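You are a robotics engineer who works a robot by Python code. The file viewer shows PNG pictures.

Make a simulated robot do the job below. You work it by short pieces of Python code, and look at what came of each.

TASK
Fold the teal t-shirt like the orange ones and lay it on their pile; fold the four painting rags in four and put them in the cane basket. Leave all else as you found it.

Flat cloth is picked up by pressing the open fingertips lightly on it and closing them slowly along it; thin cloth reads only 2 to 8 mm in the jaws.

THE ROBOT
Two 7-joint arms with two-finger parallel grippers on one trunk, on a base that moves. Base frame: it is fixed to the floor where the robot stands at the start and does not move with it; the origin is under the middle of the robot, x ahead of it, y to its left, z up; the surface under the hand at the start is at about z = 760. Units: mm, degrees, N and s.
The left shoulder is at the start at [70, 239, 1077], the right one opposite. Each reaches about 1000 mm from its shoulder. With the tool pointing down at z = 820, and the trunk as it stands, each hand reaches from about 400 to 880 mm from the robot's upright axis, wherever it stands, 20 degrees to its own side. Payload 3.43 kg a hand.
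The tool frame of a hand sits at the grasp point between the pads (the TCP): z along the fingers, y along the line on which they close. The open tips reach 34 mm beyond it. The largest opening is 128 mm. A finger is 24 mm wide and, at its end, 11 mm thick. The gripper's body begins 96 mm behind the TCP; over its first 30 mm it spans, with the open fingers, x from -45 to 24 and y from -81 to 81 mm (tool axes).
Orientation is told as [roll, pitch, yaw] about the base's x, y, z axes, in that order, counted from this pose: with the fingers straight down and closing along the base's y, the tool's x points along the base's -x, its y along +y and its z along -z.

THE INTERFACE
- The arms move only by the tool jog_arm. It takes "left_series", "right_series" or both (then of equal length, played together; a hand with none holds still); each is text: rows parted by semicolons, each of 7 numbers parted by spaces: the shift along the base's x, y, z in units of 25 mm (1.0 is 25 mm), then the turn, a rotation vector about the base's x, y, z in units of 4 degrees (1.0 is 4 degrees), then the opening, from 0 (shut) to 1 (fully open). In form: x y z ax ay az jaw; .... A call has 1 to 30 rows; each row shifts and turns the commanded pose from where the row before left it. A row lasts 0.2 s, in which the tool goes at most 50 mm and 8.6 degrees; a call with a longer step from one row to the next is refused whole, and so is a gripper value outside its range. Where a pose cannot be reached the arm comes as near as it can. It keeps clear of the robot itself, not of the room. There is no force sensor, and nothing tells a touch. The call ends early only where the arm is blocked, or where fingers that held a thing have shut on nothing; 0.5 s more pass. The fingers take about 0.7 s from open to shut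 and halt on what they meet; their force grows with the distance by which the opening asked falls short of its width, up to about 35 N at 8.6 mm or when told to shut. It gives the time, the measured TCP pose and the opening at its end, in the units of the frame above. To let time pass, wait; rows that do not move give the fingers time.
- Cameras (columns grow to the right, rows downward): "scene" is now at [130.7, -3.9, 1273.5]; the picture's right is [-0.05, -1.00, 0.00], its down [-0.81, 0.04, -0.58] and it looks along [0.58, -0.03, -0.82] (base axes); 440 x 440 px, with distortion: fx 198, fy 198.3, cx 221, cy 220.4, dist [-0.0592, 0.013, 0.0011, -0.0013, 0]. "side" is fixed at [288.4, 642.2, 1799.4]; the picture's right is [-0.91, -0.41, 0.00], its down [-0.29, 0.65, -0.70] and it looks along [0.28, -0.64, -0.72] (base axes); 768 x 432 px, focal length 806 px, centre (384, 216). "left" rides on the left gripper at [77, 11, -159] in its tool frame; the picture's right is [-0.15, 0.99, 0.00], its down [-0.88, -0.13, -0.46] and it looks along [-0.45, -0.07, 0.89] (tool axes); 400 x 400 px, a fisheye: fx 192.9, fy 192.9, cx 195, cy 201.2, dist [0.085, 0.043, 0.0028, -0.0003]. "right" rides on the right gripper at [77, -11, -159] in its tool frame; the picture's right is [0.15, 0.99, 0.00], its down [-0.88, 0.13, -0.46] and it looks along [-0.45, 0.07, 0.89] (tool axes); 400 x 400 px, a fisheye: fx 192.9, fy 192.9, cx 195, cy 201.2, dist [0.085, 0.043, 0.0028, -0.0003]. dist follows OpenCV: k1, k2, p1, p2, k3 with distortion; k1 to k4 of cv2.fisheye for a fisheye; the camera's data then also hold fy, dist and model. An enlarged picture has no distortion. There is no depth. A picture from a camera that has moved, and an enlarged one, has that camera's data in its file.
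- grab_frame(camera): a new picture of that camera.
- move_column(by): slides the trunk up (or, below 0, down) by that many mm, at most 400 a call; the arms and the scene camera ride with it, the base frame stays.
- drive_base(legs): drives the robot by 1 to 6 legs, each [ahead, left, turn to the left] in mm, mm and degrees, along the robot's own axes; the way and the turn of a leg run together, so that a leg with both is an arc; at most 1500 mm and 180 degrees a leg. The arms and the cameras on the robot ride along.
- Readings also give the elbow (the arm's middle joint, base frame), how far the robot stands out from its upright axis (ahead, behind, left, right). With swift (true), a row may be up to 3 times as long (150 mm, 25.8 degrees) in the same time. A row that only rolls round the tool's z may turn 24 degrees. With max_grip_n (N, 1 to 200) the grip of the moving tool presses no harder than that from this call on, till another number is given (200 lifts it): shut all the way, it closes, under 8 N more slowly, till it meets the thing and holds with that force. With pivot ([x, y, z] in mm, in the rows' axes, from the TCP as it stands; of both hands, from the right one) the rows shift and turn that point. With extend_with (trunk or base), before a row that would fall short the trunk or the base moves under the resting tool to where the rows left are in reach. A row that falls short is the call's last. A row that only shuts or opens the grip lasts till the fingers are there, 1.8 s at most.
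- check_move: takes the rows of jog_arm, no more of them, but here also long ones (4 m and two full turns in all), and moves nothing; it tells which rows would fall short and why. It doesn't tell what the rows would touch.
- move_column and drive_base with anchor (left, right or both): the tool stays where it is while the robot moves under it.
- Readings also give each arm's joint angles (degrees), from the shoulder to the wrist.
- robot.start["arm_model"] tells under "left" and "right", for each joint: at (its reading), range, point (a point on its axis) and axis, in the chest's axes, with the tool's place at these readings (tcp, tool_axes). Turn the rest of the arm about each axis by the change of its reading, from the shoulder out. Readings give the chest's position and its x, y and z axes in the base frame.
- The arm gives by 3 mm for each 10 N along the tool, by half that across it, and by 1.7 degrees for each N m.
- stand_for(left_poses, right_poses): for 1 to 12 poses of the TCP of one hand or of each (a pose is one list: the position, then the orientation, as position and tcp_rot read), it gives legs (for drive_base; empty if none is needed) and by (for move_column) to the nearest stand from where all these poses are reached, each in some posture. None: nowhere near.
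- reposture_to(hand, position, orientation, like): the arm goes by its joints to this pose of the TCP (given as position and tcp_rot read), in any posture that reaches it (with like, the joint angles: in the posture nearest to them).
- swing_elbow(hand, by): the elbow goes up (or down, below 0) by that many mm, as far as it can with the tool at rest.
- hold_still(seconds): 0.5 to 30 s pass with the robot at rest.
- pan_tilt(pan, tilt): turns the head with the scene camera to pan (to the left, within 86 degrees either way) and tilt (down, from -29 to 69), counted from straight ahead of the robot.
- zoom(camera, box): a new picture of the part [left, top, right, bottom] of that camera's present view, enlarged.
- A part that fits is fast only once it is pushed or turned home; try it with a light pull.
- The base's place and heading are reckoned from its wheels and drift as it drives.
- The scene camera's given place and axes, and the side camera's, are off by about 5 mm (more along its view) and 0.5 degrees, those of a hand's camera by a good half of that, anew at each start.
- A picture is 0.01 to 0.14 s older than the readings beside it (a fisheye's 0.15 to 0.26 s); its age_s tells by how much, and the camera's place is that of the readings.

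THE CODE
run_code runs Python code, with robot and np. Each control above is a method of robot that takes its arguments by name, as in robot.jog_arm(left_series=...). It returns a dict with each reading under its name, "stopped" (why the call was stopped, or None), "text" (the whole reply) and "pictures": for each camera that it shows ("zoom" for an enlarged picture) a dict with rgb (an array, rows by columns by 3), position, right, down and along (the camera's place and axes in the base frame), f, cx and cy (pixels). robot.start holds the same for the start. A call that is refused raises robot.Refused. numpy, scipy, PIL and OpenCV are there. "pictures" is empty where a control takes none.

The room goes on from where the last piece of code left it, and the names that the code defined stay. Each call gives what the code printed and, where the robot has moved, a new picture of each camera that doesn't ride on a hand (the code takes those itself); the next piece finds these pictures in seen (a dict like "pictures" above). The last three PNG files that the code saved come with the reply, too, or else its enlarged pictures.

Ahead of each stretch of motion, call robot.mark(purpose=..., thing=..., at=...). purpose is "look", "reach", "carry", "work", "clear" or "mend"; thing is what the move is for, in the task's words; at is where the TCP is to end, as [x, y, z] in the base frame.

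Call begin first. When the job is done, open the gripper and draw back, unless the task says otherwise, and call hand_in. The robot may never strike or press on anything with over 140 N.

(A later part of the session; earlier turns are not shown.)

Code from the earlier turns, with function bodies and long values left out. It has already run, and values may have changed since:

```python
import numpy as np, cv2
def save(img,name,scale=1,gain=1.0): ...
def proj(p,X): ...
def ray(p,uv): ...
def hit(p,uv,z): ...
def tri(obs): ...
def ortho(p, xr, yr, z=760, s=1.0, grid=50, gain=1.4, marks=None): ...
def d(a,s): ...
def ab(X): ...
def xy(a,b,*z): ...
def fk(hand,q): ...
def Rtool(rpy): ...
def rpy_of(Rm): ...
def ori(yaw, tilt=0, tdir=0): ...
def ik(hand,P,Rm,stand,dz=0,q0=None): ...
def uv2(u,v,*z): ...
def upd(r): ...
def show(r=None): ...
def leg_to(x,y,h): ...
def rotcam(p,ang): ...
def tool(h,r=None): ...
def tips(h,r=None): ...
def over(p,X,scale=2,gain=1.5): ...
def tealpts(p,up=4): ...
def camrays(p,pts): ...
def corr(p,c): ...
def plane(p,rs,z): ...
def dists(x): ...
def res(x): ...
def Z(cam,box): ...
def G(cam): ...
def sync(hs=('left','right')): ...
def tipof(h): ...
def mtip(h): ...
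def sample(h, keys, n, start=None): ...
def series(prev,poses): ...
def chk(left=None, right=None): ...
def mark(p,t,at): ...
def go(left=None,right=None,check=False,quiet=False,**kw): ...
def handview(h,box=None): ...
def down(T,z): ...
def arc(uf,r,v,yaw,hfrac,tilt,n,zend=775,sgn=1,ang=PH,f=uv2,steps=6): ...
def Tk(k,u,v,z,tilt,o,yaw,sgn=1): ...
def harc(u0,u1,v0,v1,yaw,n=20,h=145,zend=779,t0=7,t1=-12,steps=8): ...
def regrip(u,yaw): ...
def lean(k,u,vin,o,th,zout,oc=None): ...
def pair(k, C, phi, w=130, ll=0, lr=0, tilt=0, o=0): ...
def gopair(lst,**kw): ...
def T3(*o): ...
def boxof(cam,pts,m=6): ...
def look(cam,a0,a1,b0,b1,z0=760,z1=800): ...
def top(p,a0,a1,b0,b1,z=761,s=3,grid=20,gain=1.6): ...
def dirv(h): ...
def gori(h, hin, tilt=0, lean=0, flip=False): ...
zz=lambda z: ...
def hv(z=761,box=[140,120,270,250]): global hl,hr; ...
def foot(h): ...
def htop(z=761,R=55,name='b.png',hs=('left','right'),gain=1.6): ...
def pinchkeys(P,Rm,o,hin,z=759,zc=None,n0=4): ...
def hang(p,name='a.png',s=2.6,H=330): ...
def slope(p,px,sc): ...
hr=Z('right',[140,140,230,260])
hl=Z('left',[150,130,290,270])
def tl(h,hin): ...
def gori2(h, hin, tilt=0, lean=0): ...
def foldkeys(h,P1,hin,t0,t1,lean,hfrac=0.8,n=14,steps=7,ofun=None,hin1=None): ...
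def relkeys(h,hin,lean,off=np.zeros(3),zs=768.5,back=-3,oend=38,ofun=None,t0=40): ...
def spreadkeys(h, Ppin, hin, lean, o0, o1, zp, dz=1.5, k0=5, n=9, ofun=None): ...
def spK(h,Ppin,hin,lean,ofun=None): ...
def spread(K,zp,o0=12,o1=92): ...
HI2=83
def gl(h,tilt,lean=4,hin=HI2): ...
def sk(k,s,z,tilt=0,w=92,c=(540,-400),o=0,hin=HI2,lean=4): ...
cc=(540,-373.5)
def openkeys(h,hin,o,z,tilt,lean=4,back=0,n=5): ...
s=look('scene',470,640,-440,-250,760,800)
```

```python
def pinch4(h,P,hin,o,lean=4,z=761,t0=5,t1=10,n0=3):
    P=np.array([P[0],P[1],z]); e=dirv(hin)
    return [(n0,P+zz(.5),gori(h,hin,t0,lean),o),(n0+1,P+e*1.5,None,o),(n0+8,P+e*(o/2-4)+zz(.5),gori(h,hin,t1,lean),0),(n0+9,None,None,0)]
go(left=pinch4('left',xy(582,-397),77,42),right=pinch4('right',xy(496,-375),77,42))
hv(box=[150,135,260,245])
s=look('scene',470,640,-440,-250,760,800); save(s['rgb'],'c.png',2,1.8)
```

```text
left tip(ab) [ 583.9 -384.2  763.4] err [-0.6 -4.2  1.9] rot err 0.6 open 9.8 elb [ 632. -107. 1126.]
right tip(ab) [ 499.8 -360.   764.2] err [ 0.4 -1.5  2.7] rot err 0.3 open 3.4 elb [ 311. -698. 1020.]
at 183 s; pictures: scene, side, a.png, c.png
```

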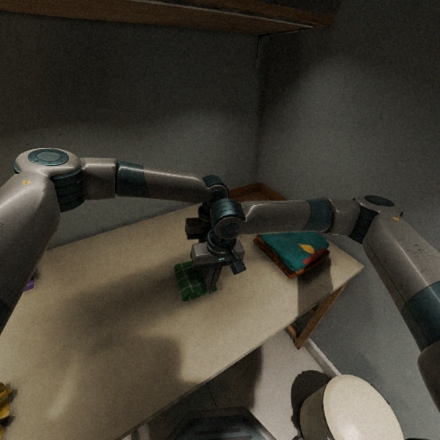

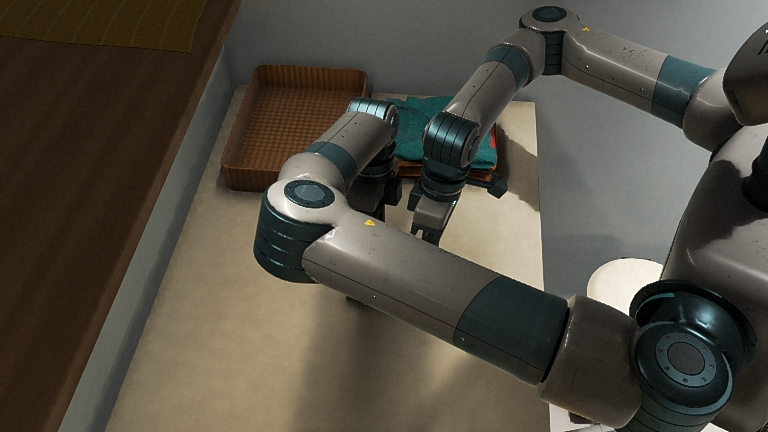

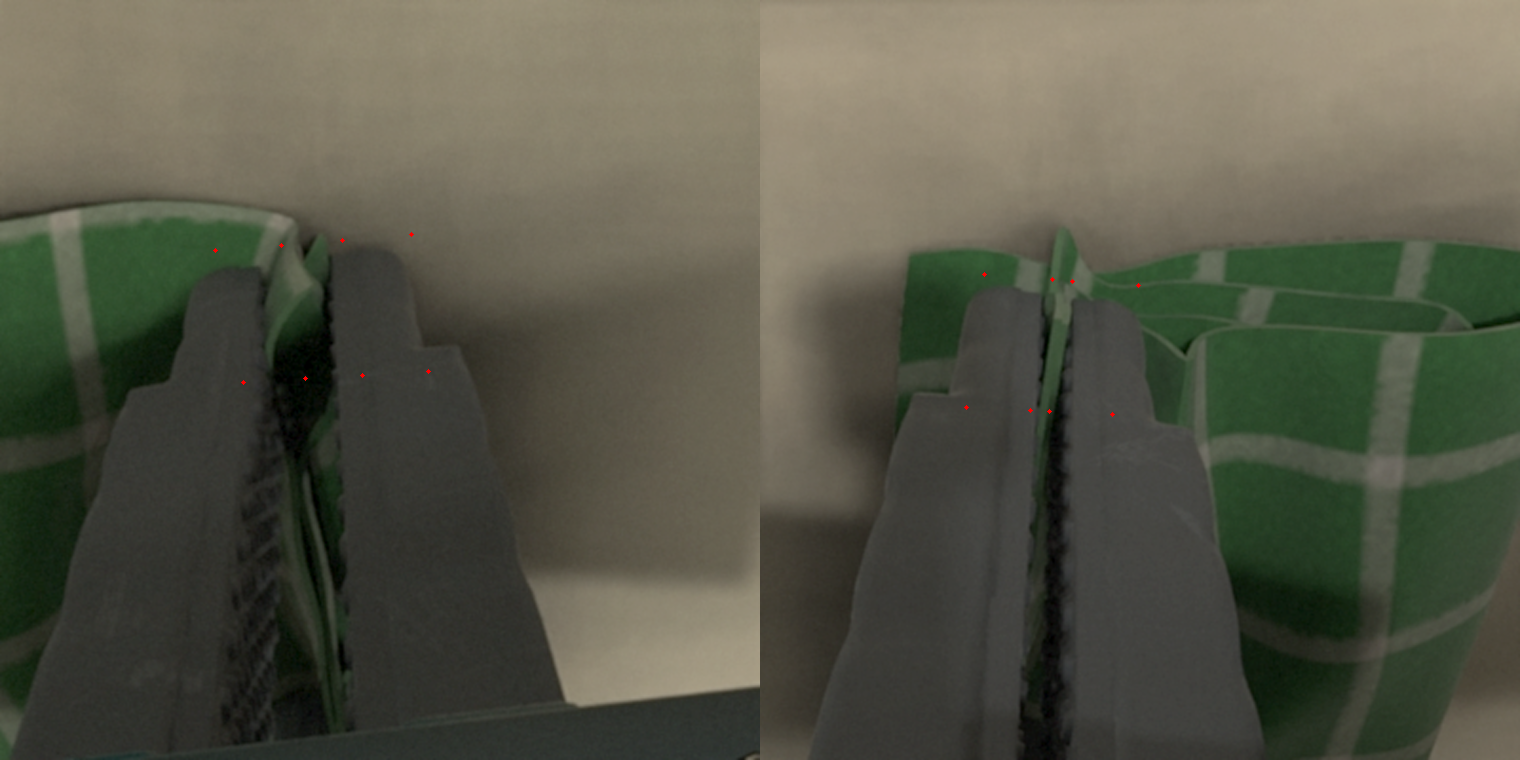

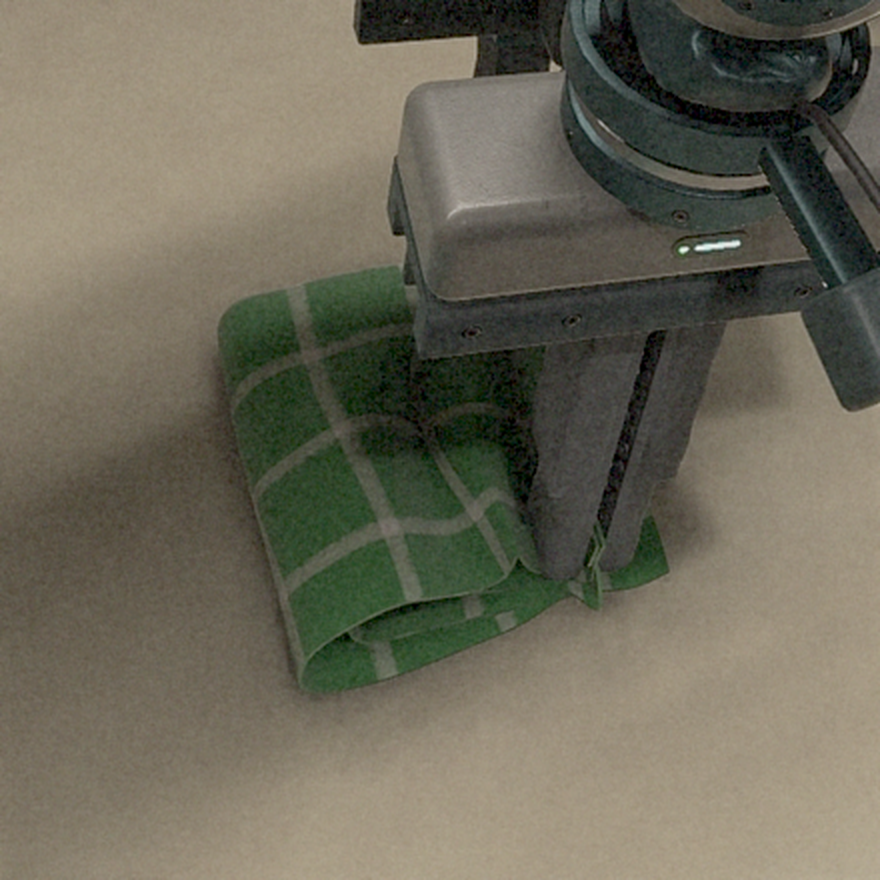

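```python
def leanK(h,k,Pin,hin,o,th,zout,oc=None,lean=4):
    t=np.radians(th); P=np.array([Pin[0],Pin[1],0.])-dirv(hin)*o/2*np.cos(t); P[2]=zout+(o/2+11)*np.sin(t)
    return (k,P,gori(h,hin,th,lean),o if oc is None else oc)
mark('mend','green painting rag',xy(502,-346,764))
Pin=xy(501,-345)
go(right=[(2,xy(499,-361,771),None,16),(4,xy(498,-359,772),gori('right',77,8,2),29),leanK('right',7,Pin,77,28,8,758.5,29,2),leanK('right',8,Pin,77,26,8.5,758.5,29,2),leanK('right',11,Pin,77,15,12,758.5,17,2),leanK('right',15,Pin,77,4,19,759,0,2),(16,None,None,0)])
hv(box=[150,135,260,245])
s=look('scene',470,640,-440,-250,760,800); save(s['rgb'],'c.png',2,1.8)
```

```text
right tip(ab) [ 500.5 -348.7  765.4] err [ 0.5 -1.8  2.2] rot err 0.2 open 3.7 elb [ 288. -713. 1000.]
at 186 s; pictures: scene, side, a.png, c.png
```

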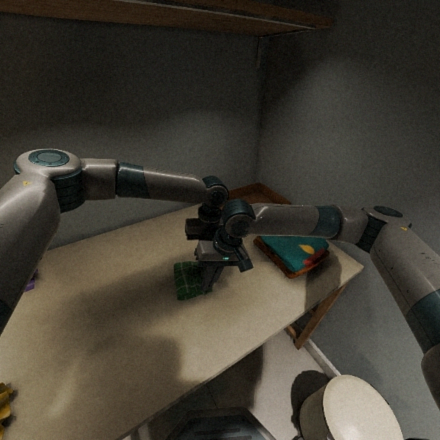

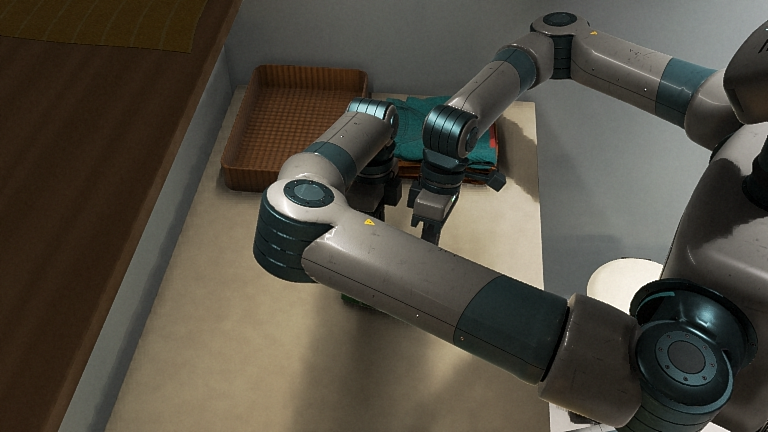

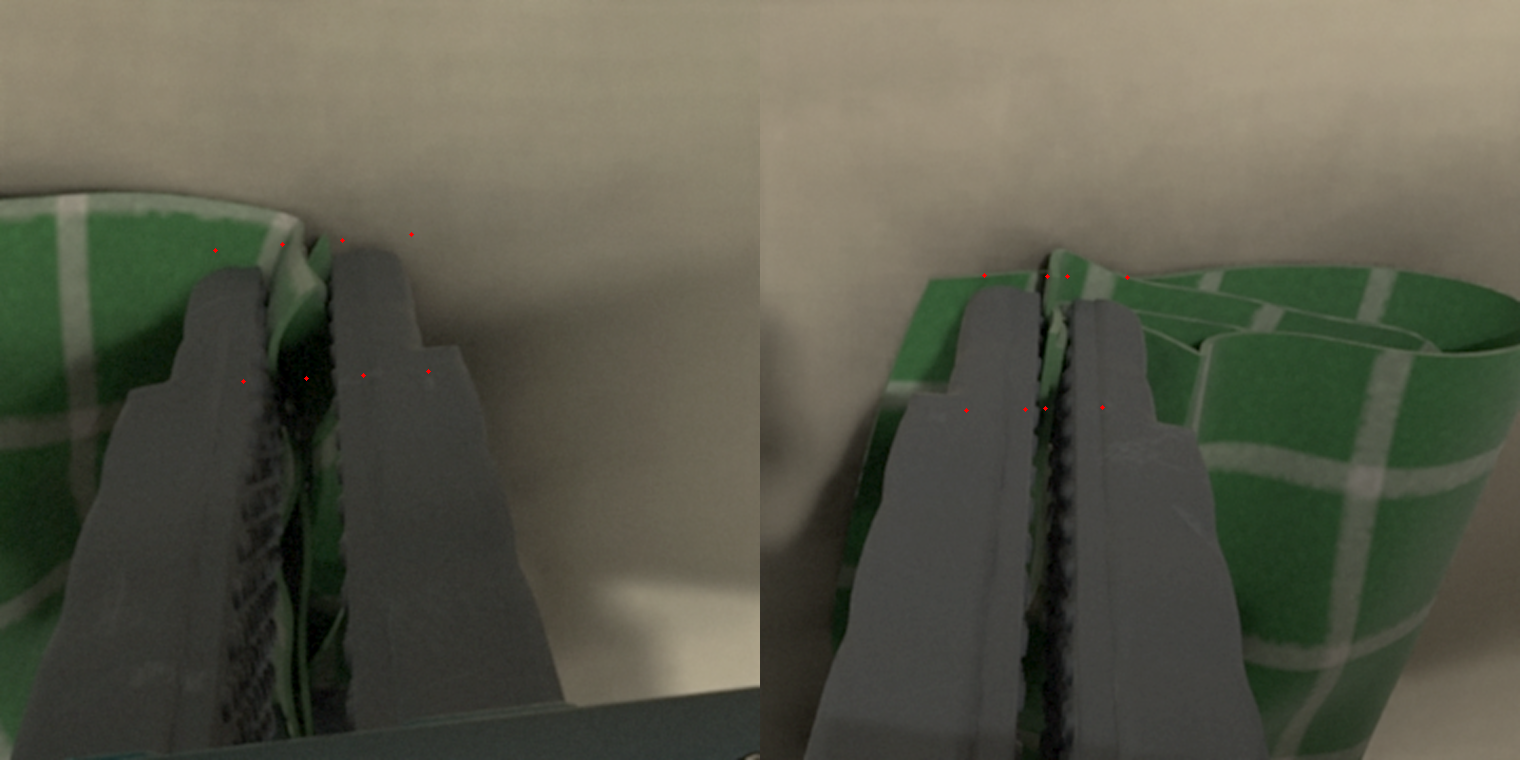

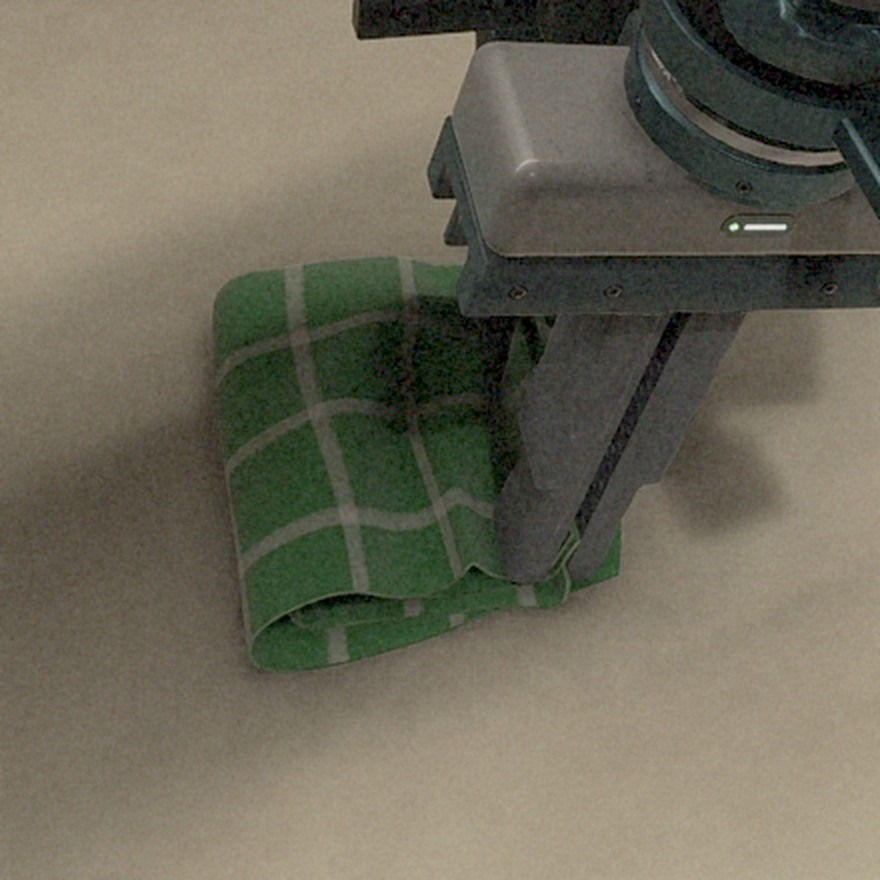

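```python
go(right=[(2,xy(499,-352,769),gori('right',78,14,2),14),(5,xy(497,-360,771),gori('right',80,4,1),32)])
hv(box=[140,125,270,255]); htop(z=762,R=60,hs=('right',))
s=look('scene',470,640,-440,-230,760,800); save(s['rgb'],'c.png',2,1.8)
```

```text
right tip(ab) [ 496.2 -359.7  770.9] err [-0.8  0.1 -0.1] rot err 0.3 open 32.2 elb [ 332. -677. 1038.]
at 188 s; pictures: scene, side, a.png, b.png, c.png
```

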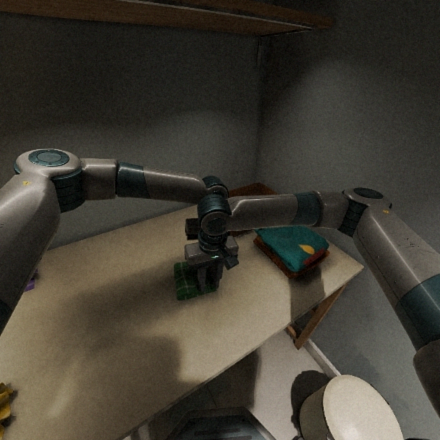

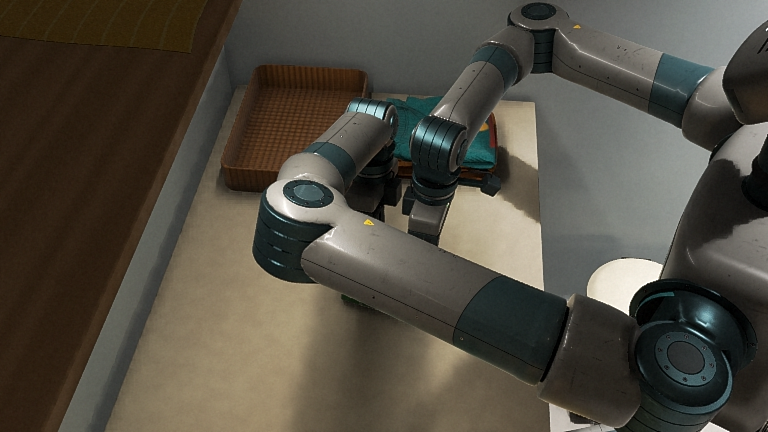

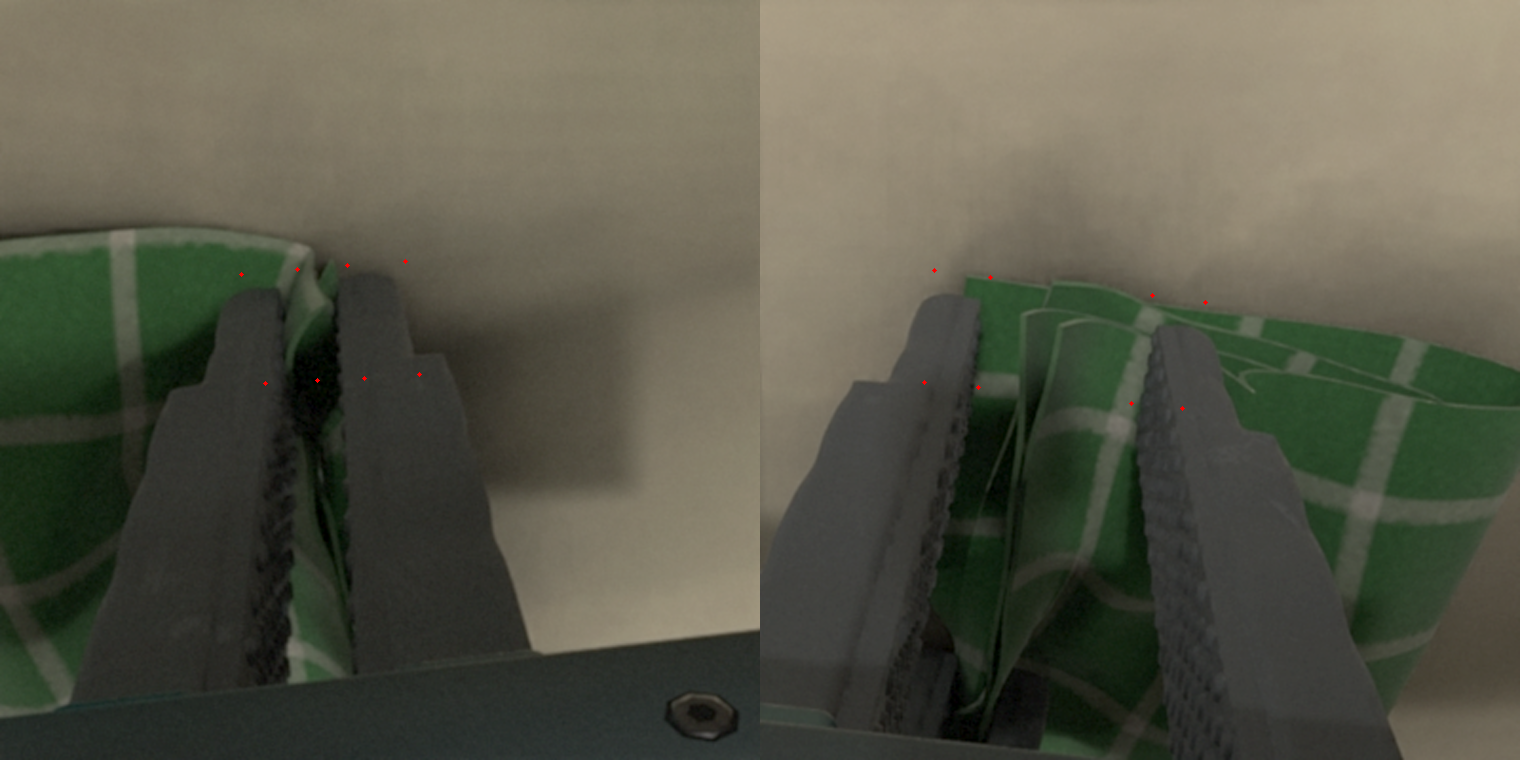

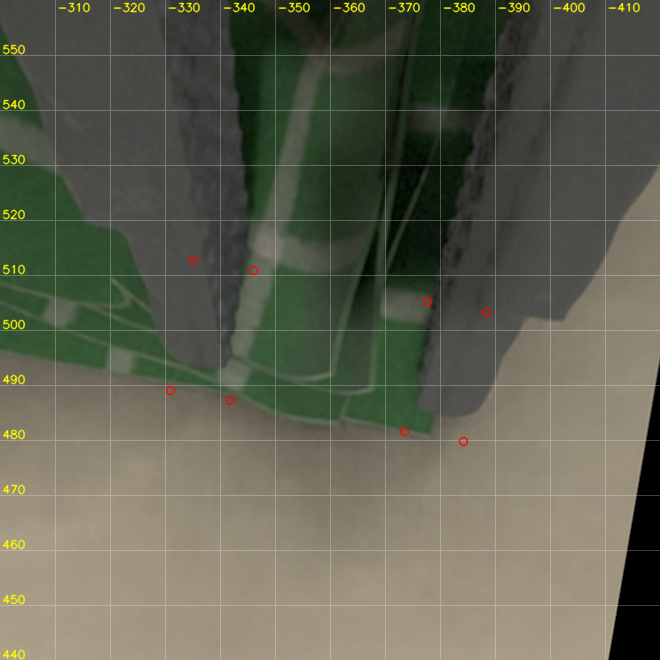

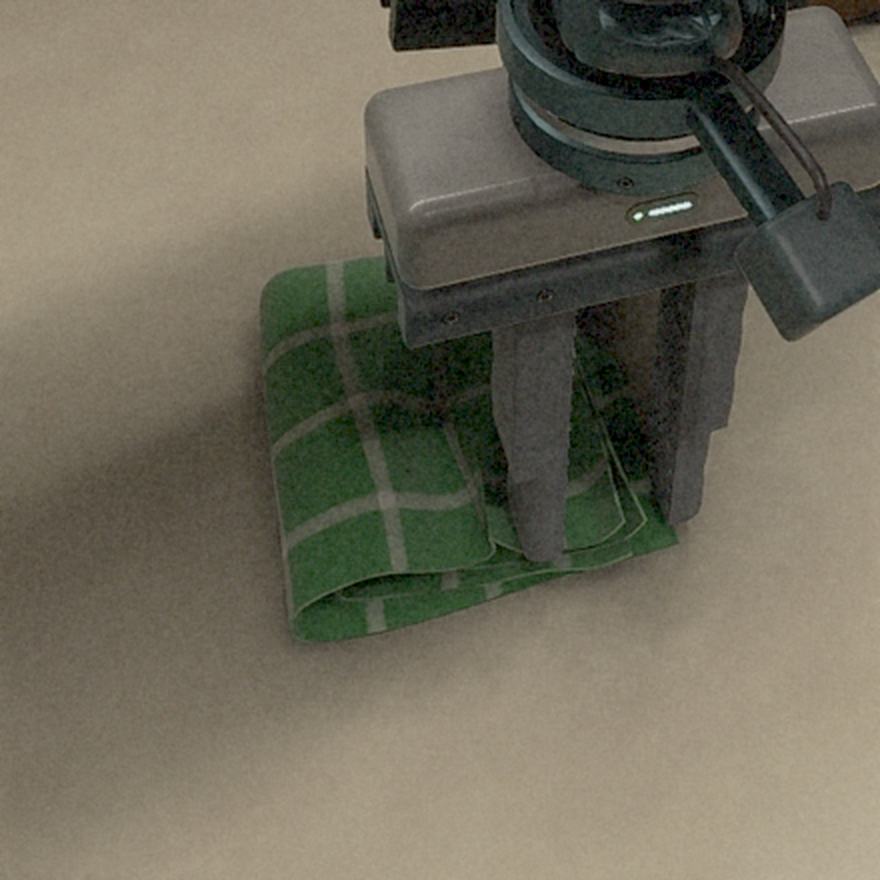

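```python
go(right=[(2,xy(500,-365,770),gori('right',82,3,1),40)]+[(k[0]+2,*k[1:]) for k in pinch4('right',xy(500,-365),82,40,lean=1,z=758.3,t0=2.8,t1=5)])
hv(box=[150,135,260,245])
s=look('scene',470,640,-440,-230,760,800); save(s['rgb'],'c.png',2,1.8)
```

```text
right tip(ab) [ 502.4 -352.6  765.1] err [ 1.3 -3.2  6.3] rot err 0.6 open 5.6 elb [ 336. -672. 1035.]
at 191 s; pictures: scene, side, a.png, c.png
```

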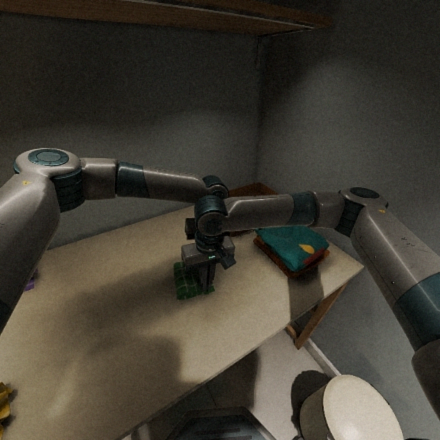

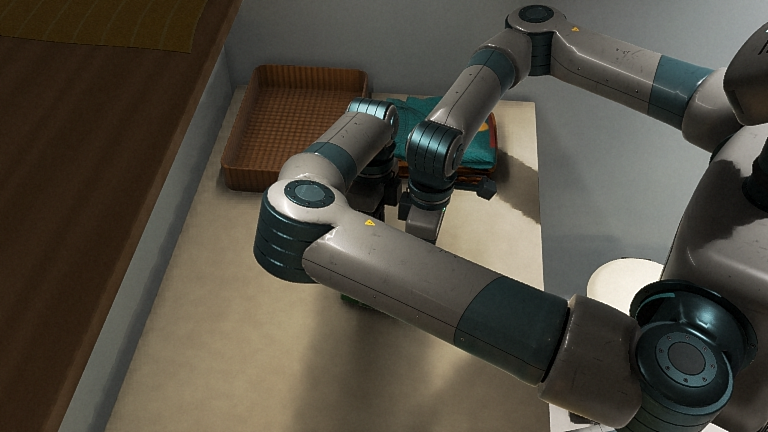

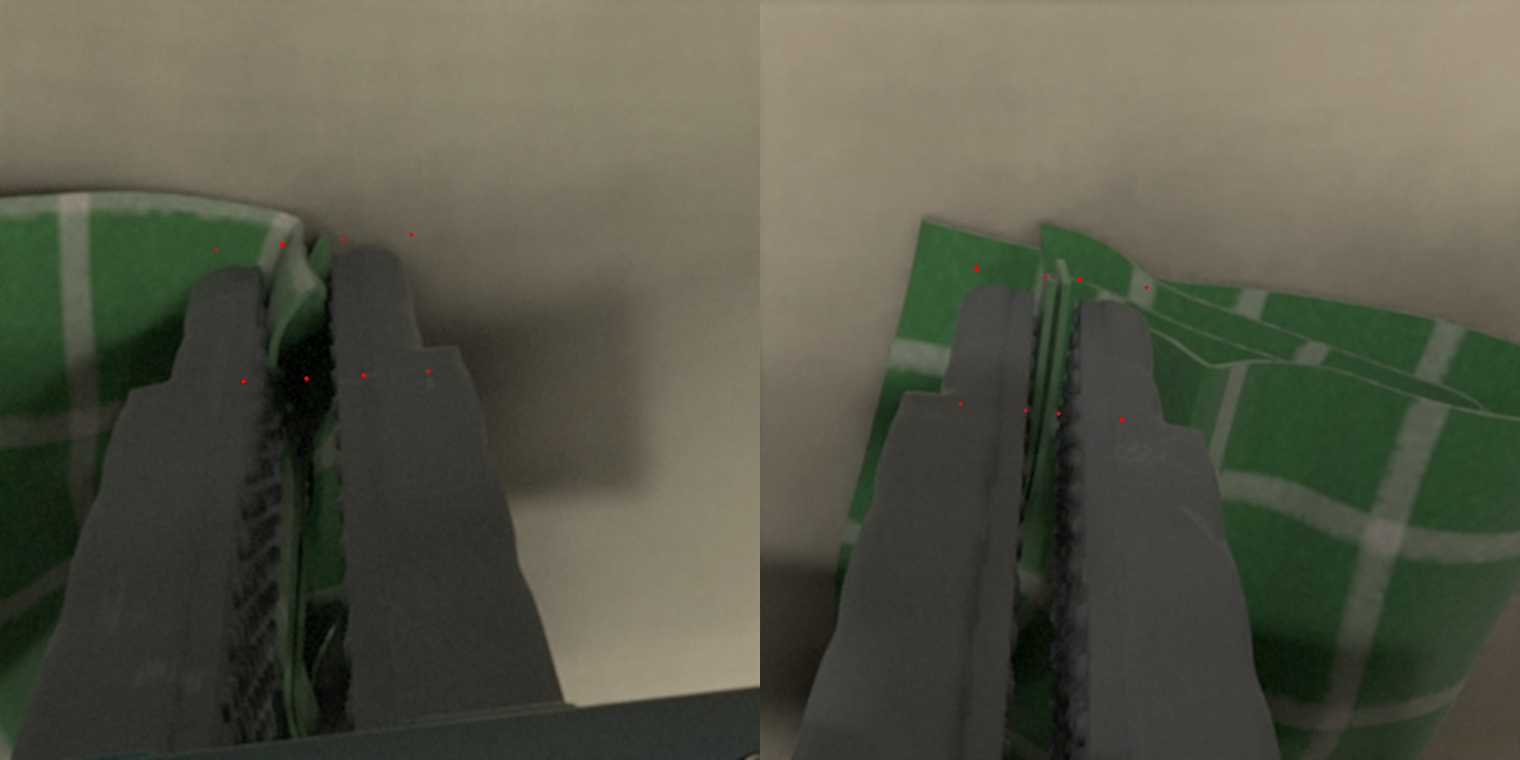

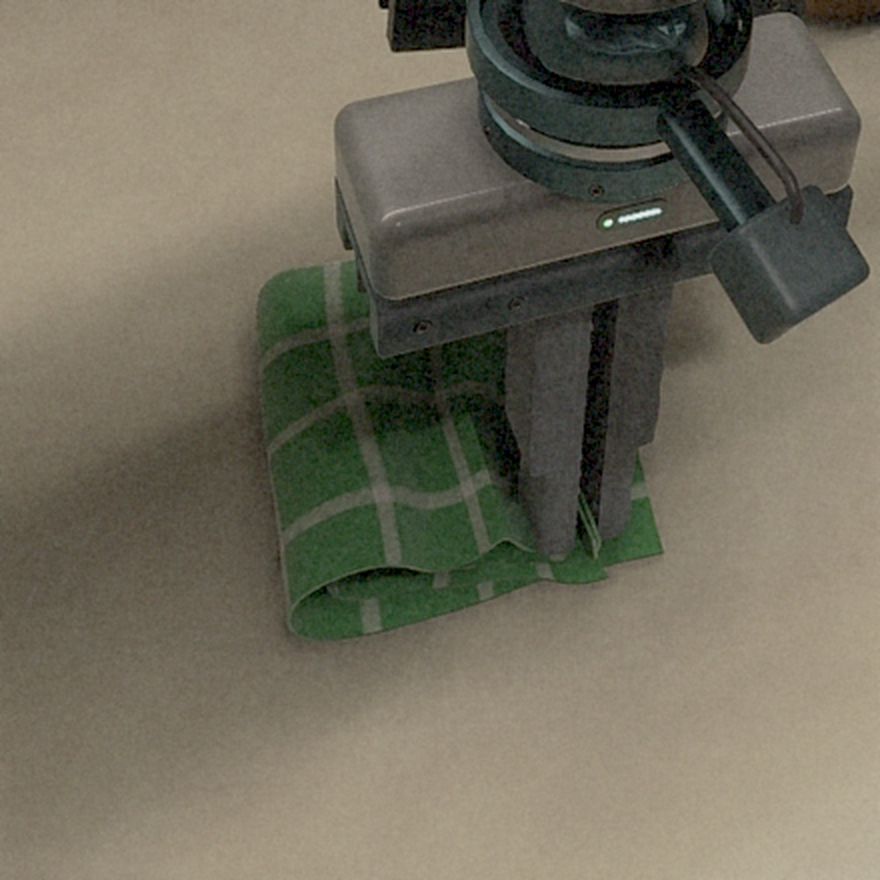

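```python
mark('mend','green painting rag',xy(565,-280,765))
def lift_open(h,hin,o=36):
    P=mtip(h); f=-dirv(hin)
    return [(3,P+f*(o/2-4)+zz(3),gori(h,hin,2,3),o),(6,P+f*(o/2+14)+zz(5),gori(h,hin,0,3),o),(8,P+f*(o/2+14)+zz(30),None,o)]
go(left=lift_open('left',77)+[(14,xy(607,-296,802),gori2('left',-103,5,4),48)],right=lift_open('right',80)+[(14,xy(518,-276,802),gori2('right',-103,5,4),48)])
hv(box=[100,110,300,290],z=765); 
s=look('scene',470,640,-440,-230,760,800); save(s['rgb'],'c.png',2,1.8)
save(np.hstack([top(q,470,650,-430,-230,z=768,s=2.8) for q in(s,hl,hr)]),'b.png')
```

```text
left tip(ab) [ 607.1 -296.6  801.9] err [ 0.3 -0.6 -0.1] rot err 0.1 open 48.7 elb [ 654.   53. 1136.]
right tip(ab) [ 517.3 -275.7  801.6] err [-0.7  0.1 -0.4] rot err 0.3 open 49.0 elb [ 403. -571. 1078.]
at 195 s; pictures: scene, side, a.png, c.png, b.png
```

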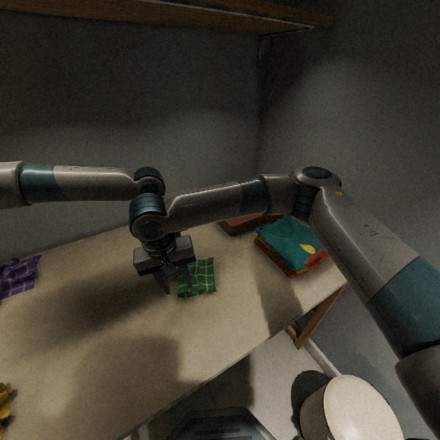

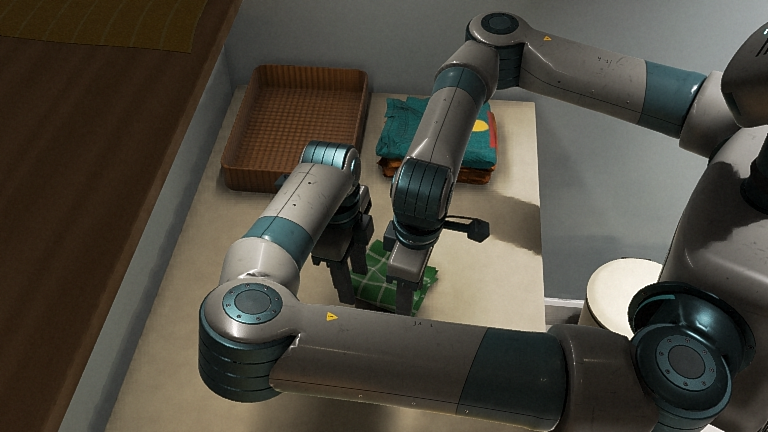

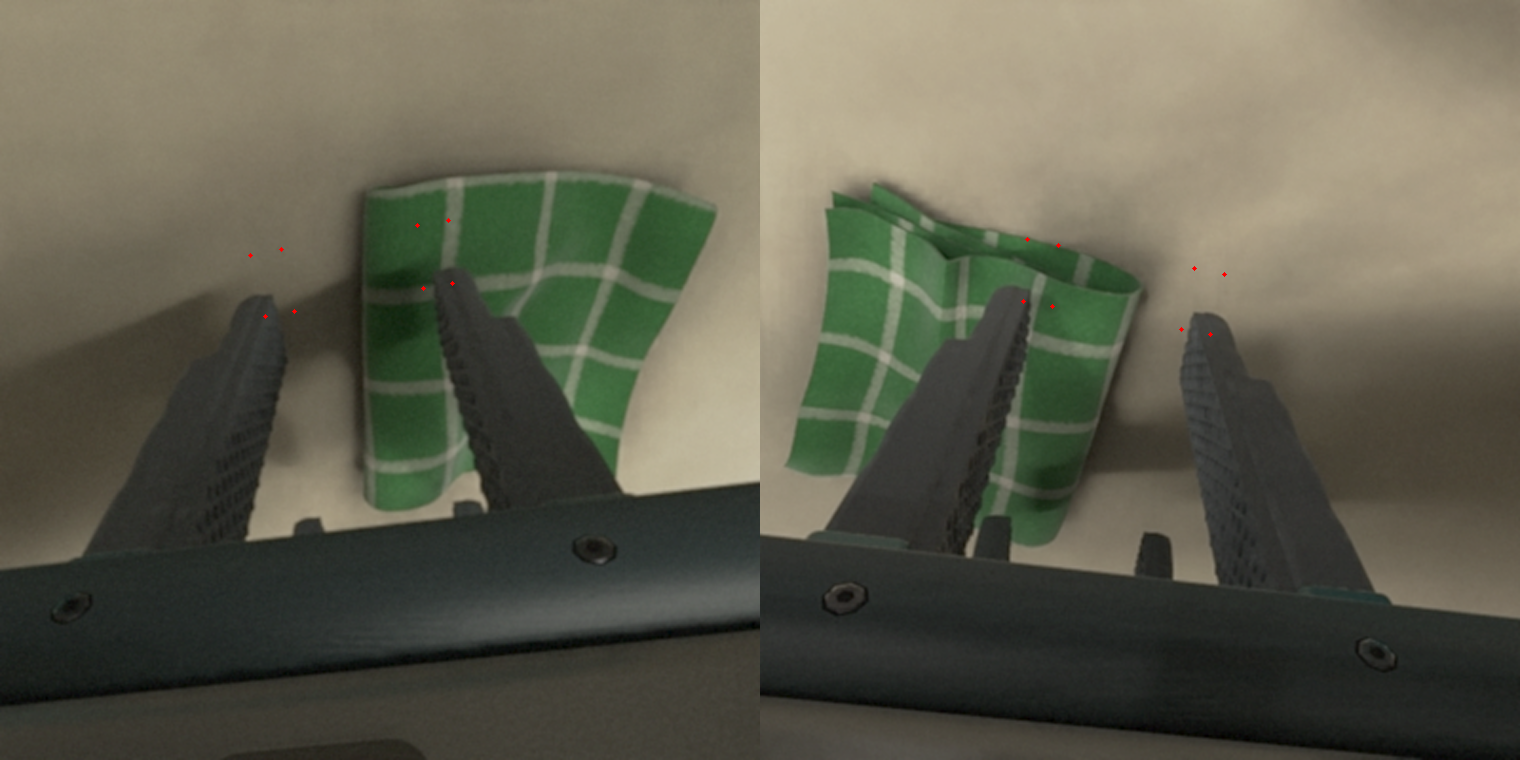

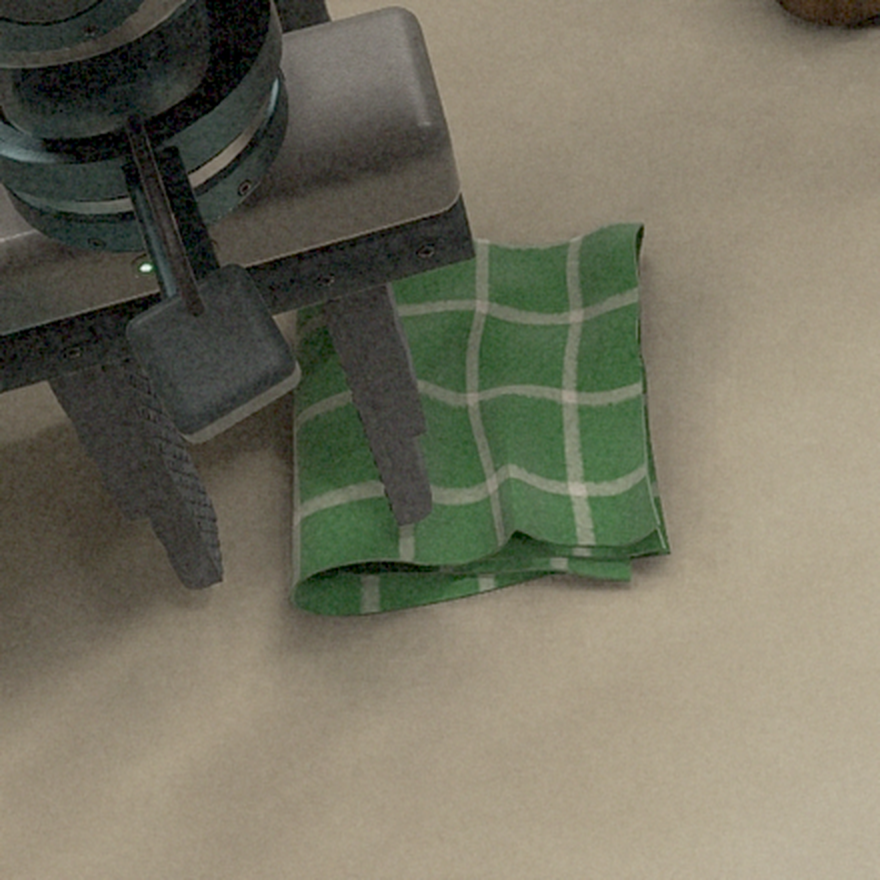

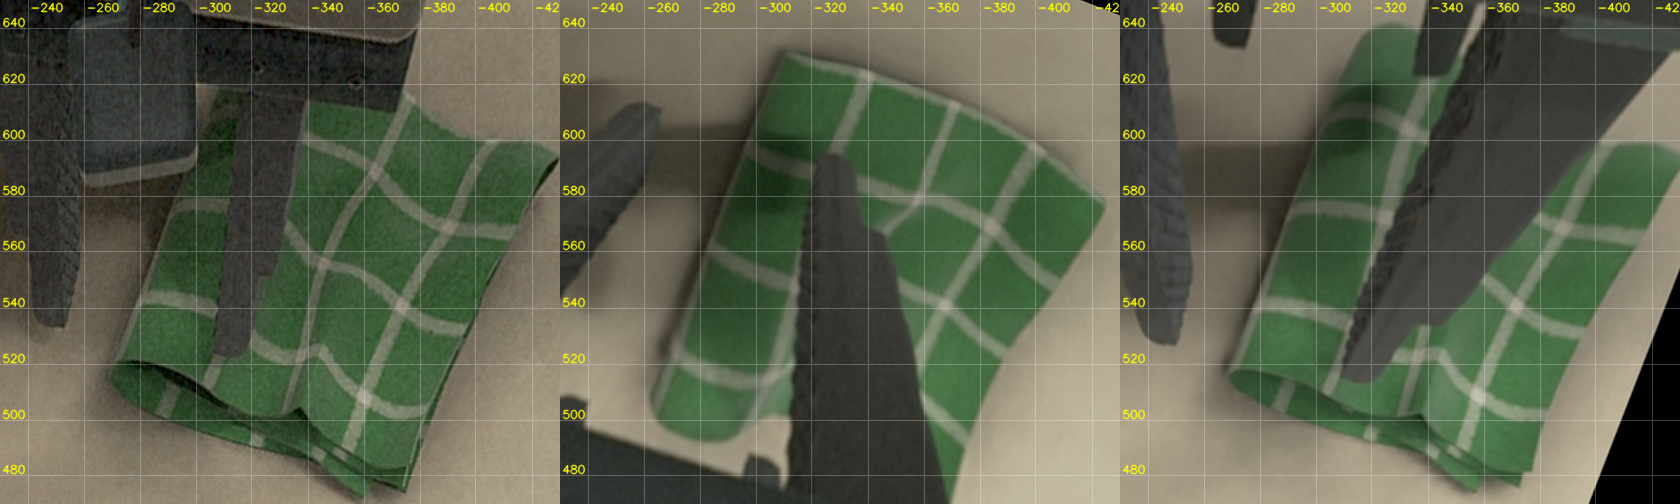

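```python
def pinchC(h,P,hin,o,lean=4,z=761.3,t0=4,t1=6,n0=5,ofun=None):
    P=np.array([P[0],P[1],z]); e=dirv(hin); of=ofun or gori2
    return [(n0-2,P+zz(24),of(h,hin,t0,lean),o),(n0+1,P+zz(.5),None,o),(n0+2,P+e*1.5,None,o),(n0+9,P+e*(o/2-5)+zz(.5),of(h,hin,t1,lean),0),(n0+10,None,None,0)]
mark('reach','green painting rag',xy(565,-307,761))
go(left=pinchC('left',xy(609,-322),-110,48),right=pinchC('right',xy(521,-291),-110,48))
hv(box=[140,125,270,255])
s=look('scene',470,640,-440,-230,760,800); save(s['rgb'],'c.png',2,1.8)
```

```text
left tip(ab) [ 602.6 -339.   763.2] err [-0.2  0.8  1.4] rot err 0.3 open 8.0 elb [ 657.    8. 1110.]
right tip(ab) [ 515.5 -307.3  763.7] err [0.4 1.8 1.9] rot err 0.4 open 9.4 elb [ 392. -592. 1054.]
at 198 s; pictures: scene, side, a.png, c.png
```

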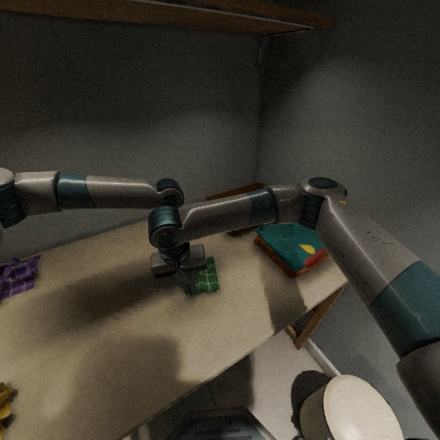

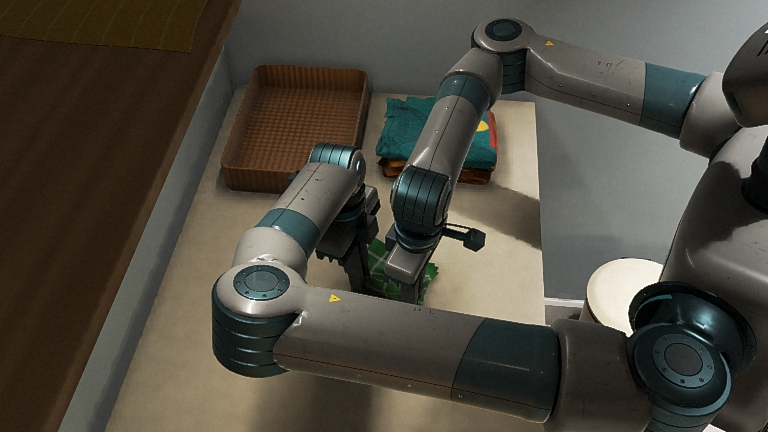

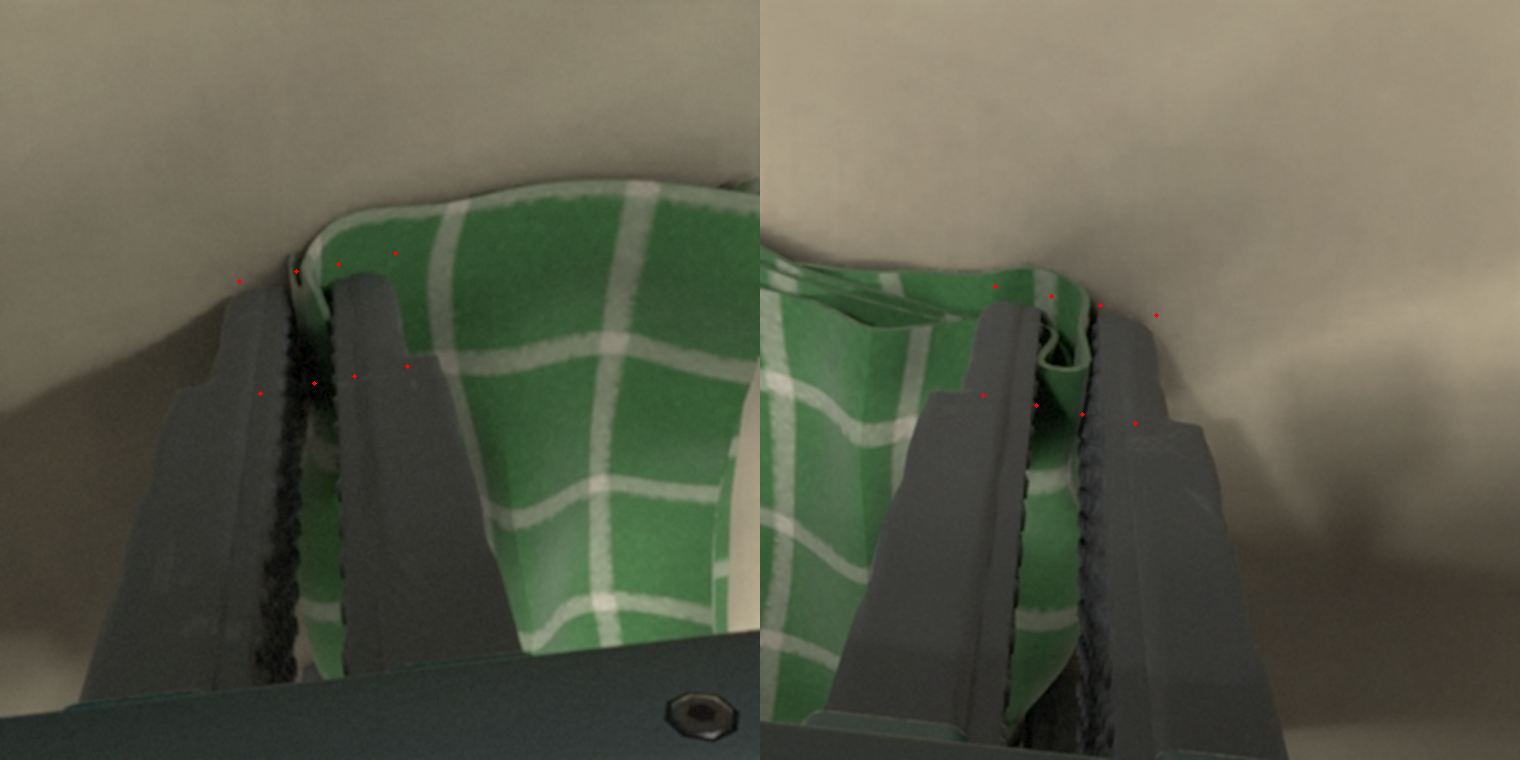

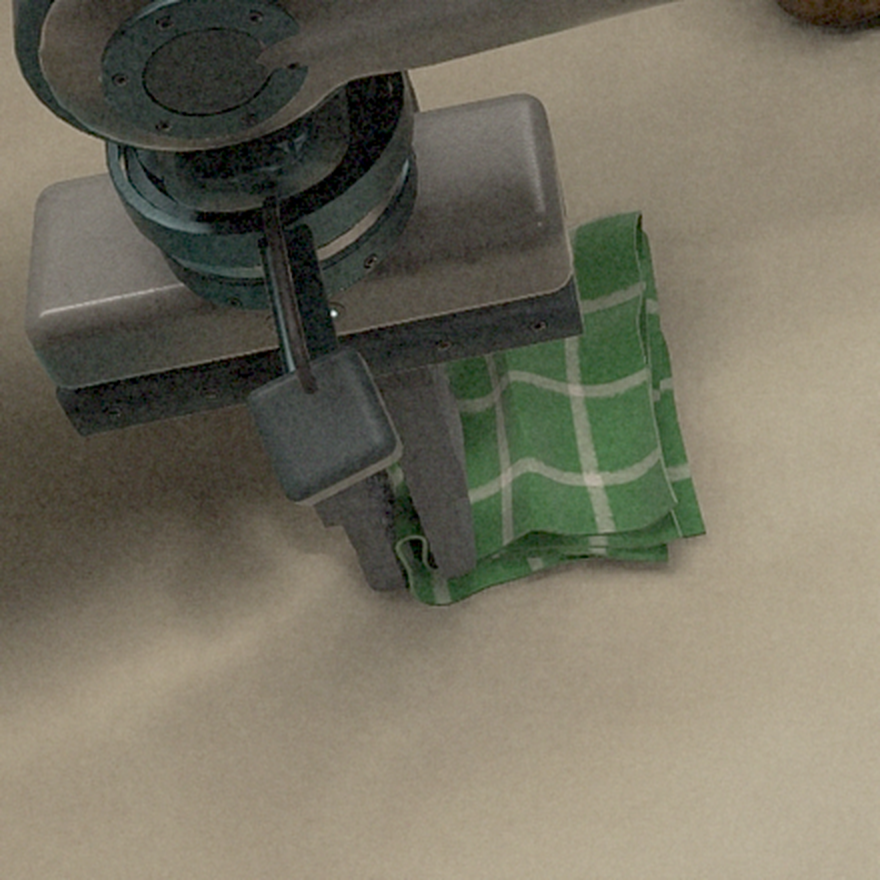

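```python
mark('carry','green painting rag',xy(735,-618,772))
lst=[pair(3,xy(556,-335,815),-1.7,w=93,ll=4,lr=-4),pair(7,xy(585,-390,900),18,w=93,ll=7,lr=-2),pair(13,xy(690,-520,945),65,w=93,ll=10,lr=1,tilt=-8),pair(19,xy(805,-616,925),106,w=93,ll=12,lr=3,tilt=-18),pair(22,xy(826,-618,880),108.3,w=93,ll=12,lr=3,tilt=-20)]
gopair(lst)
s=look('scene',640,880,-840,-520,760,900); save(s['rgb'],'c.png',2,1.9)
sd=look('side',640,880,-840,-520,760,900); save(sd['rgb'],'b.png',1.3,1.5)
hv(box=[100,100,300,300],z=765)
```

```text
rows 23
left tip(ab) [ 826.2 -571.9  879.3] err [ 0.3 -0.3 -0.7] rot err 0.3 open 3.4 elb [ 573. -215. 1154.]
right tip(ab) [ 829.4 -666.2  879.9] err [ 3.8 -0.6 -0.1] rot err 0.3 open 7.4 elb [ 409. -552. 1110.]
at 205 s; pictures: scene, side, c.png, b.png, a.png
```

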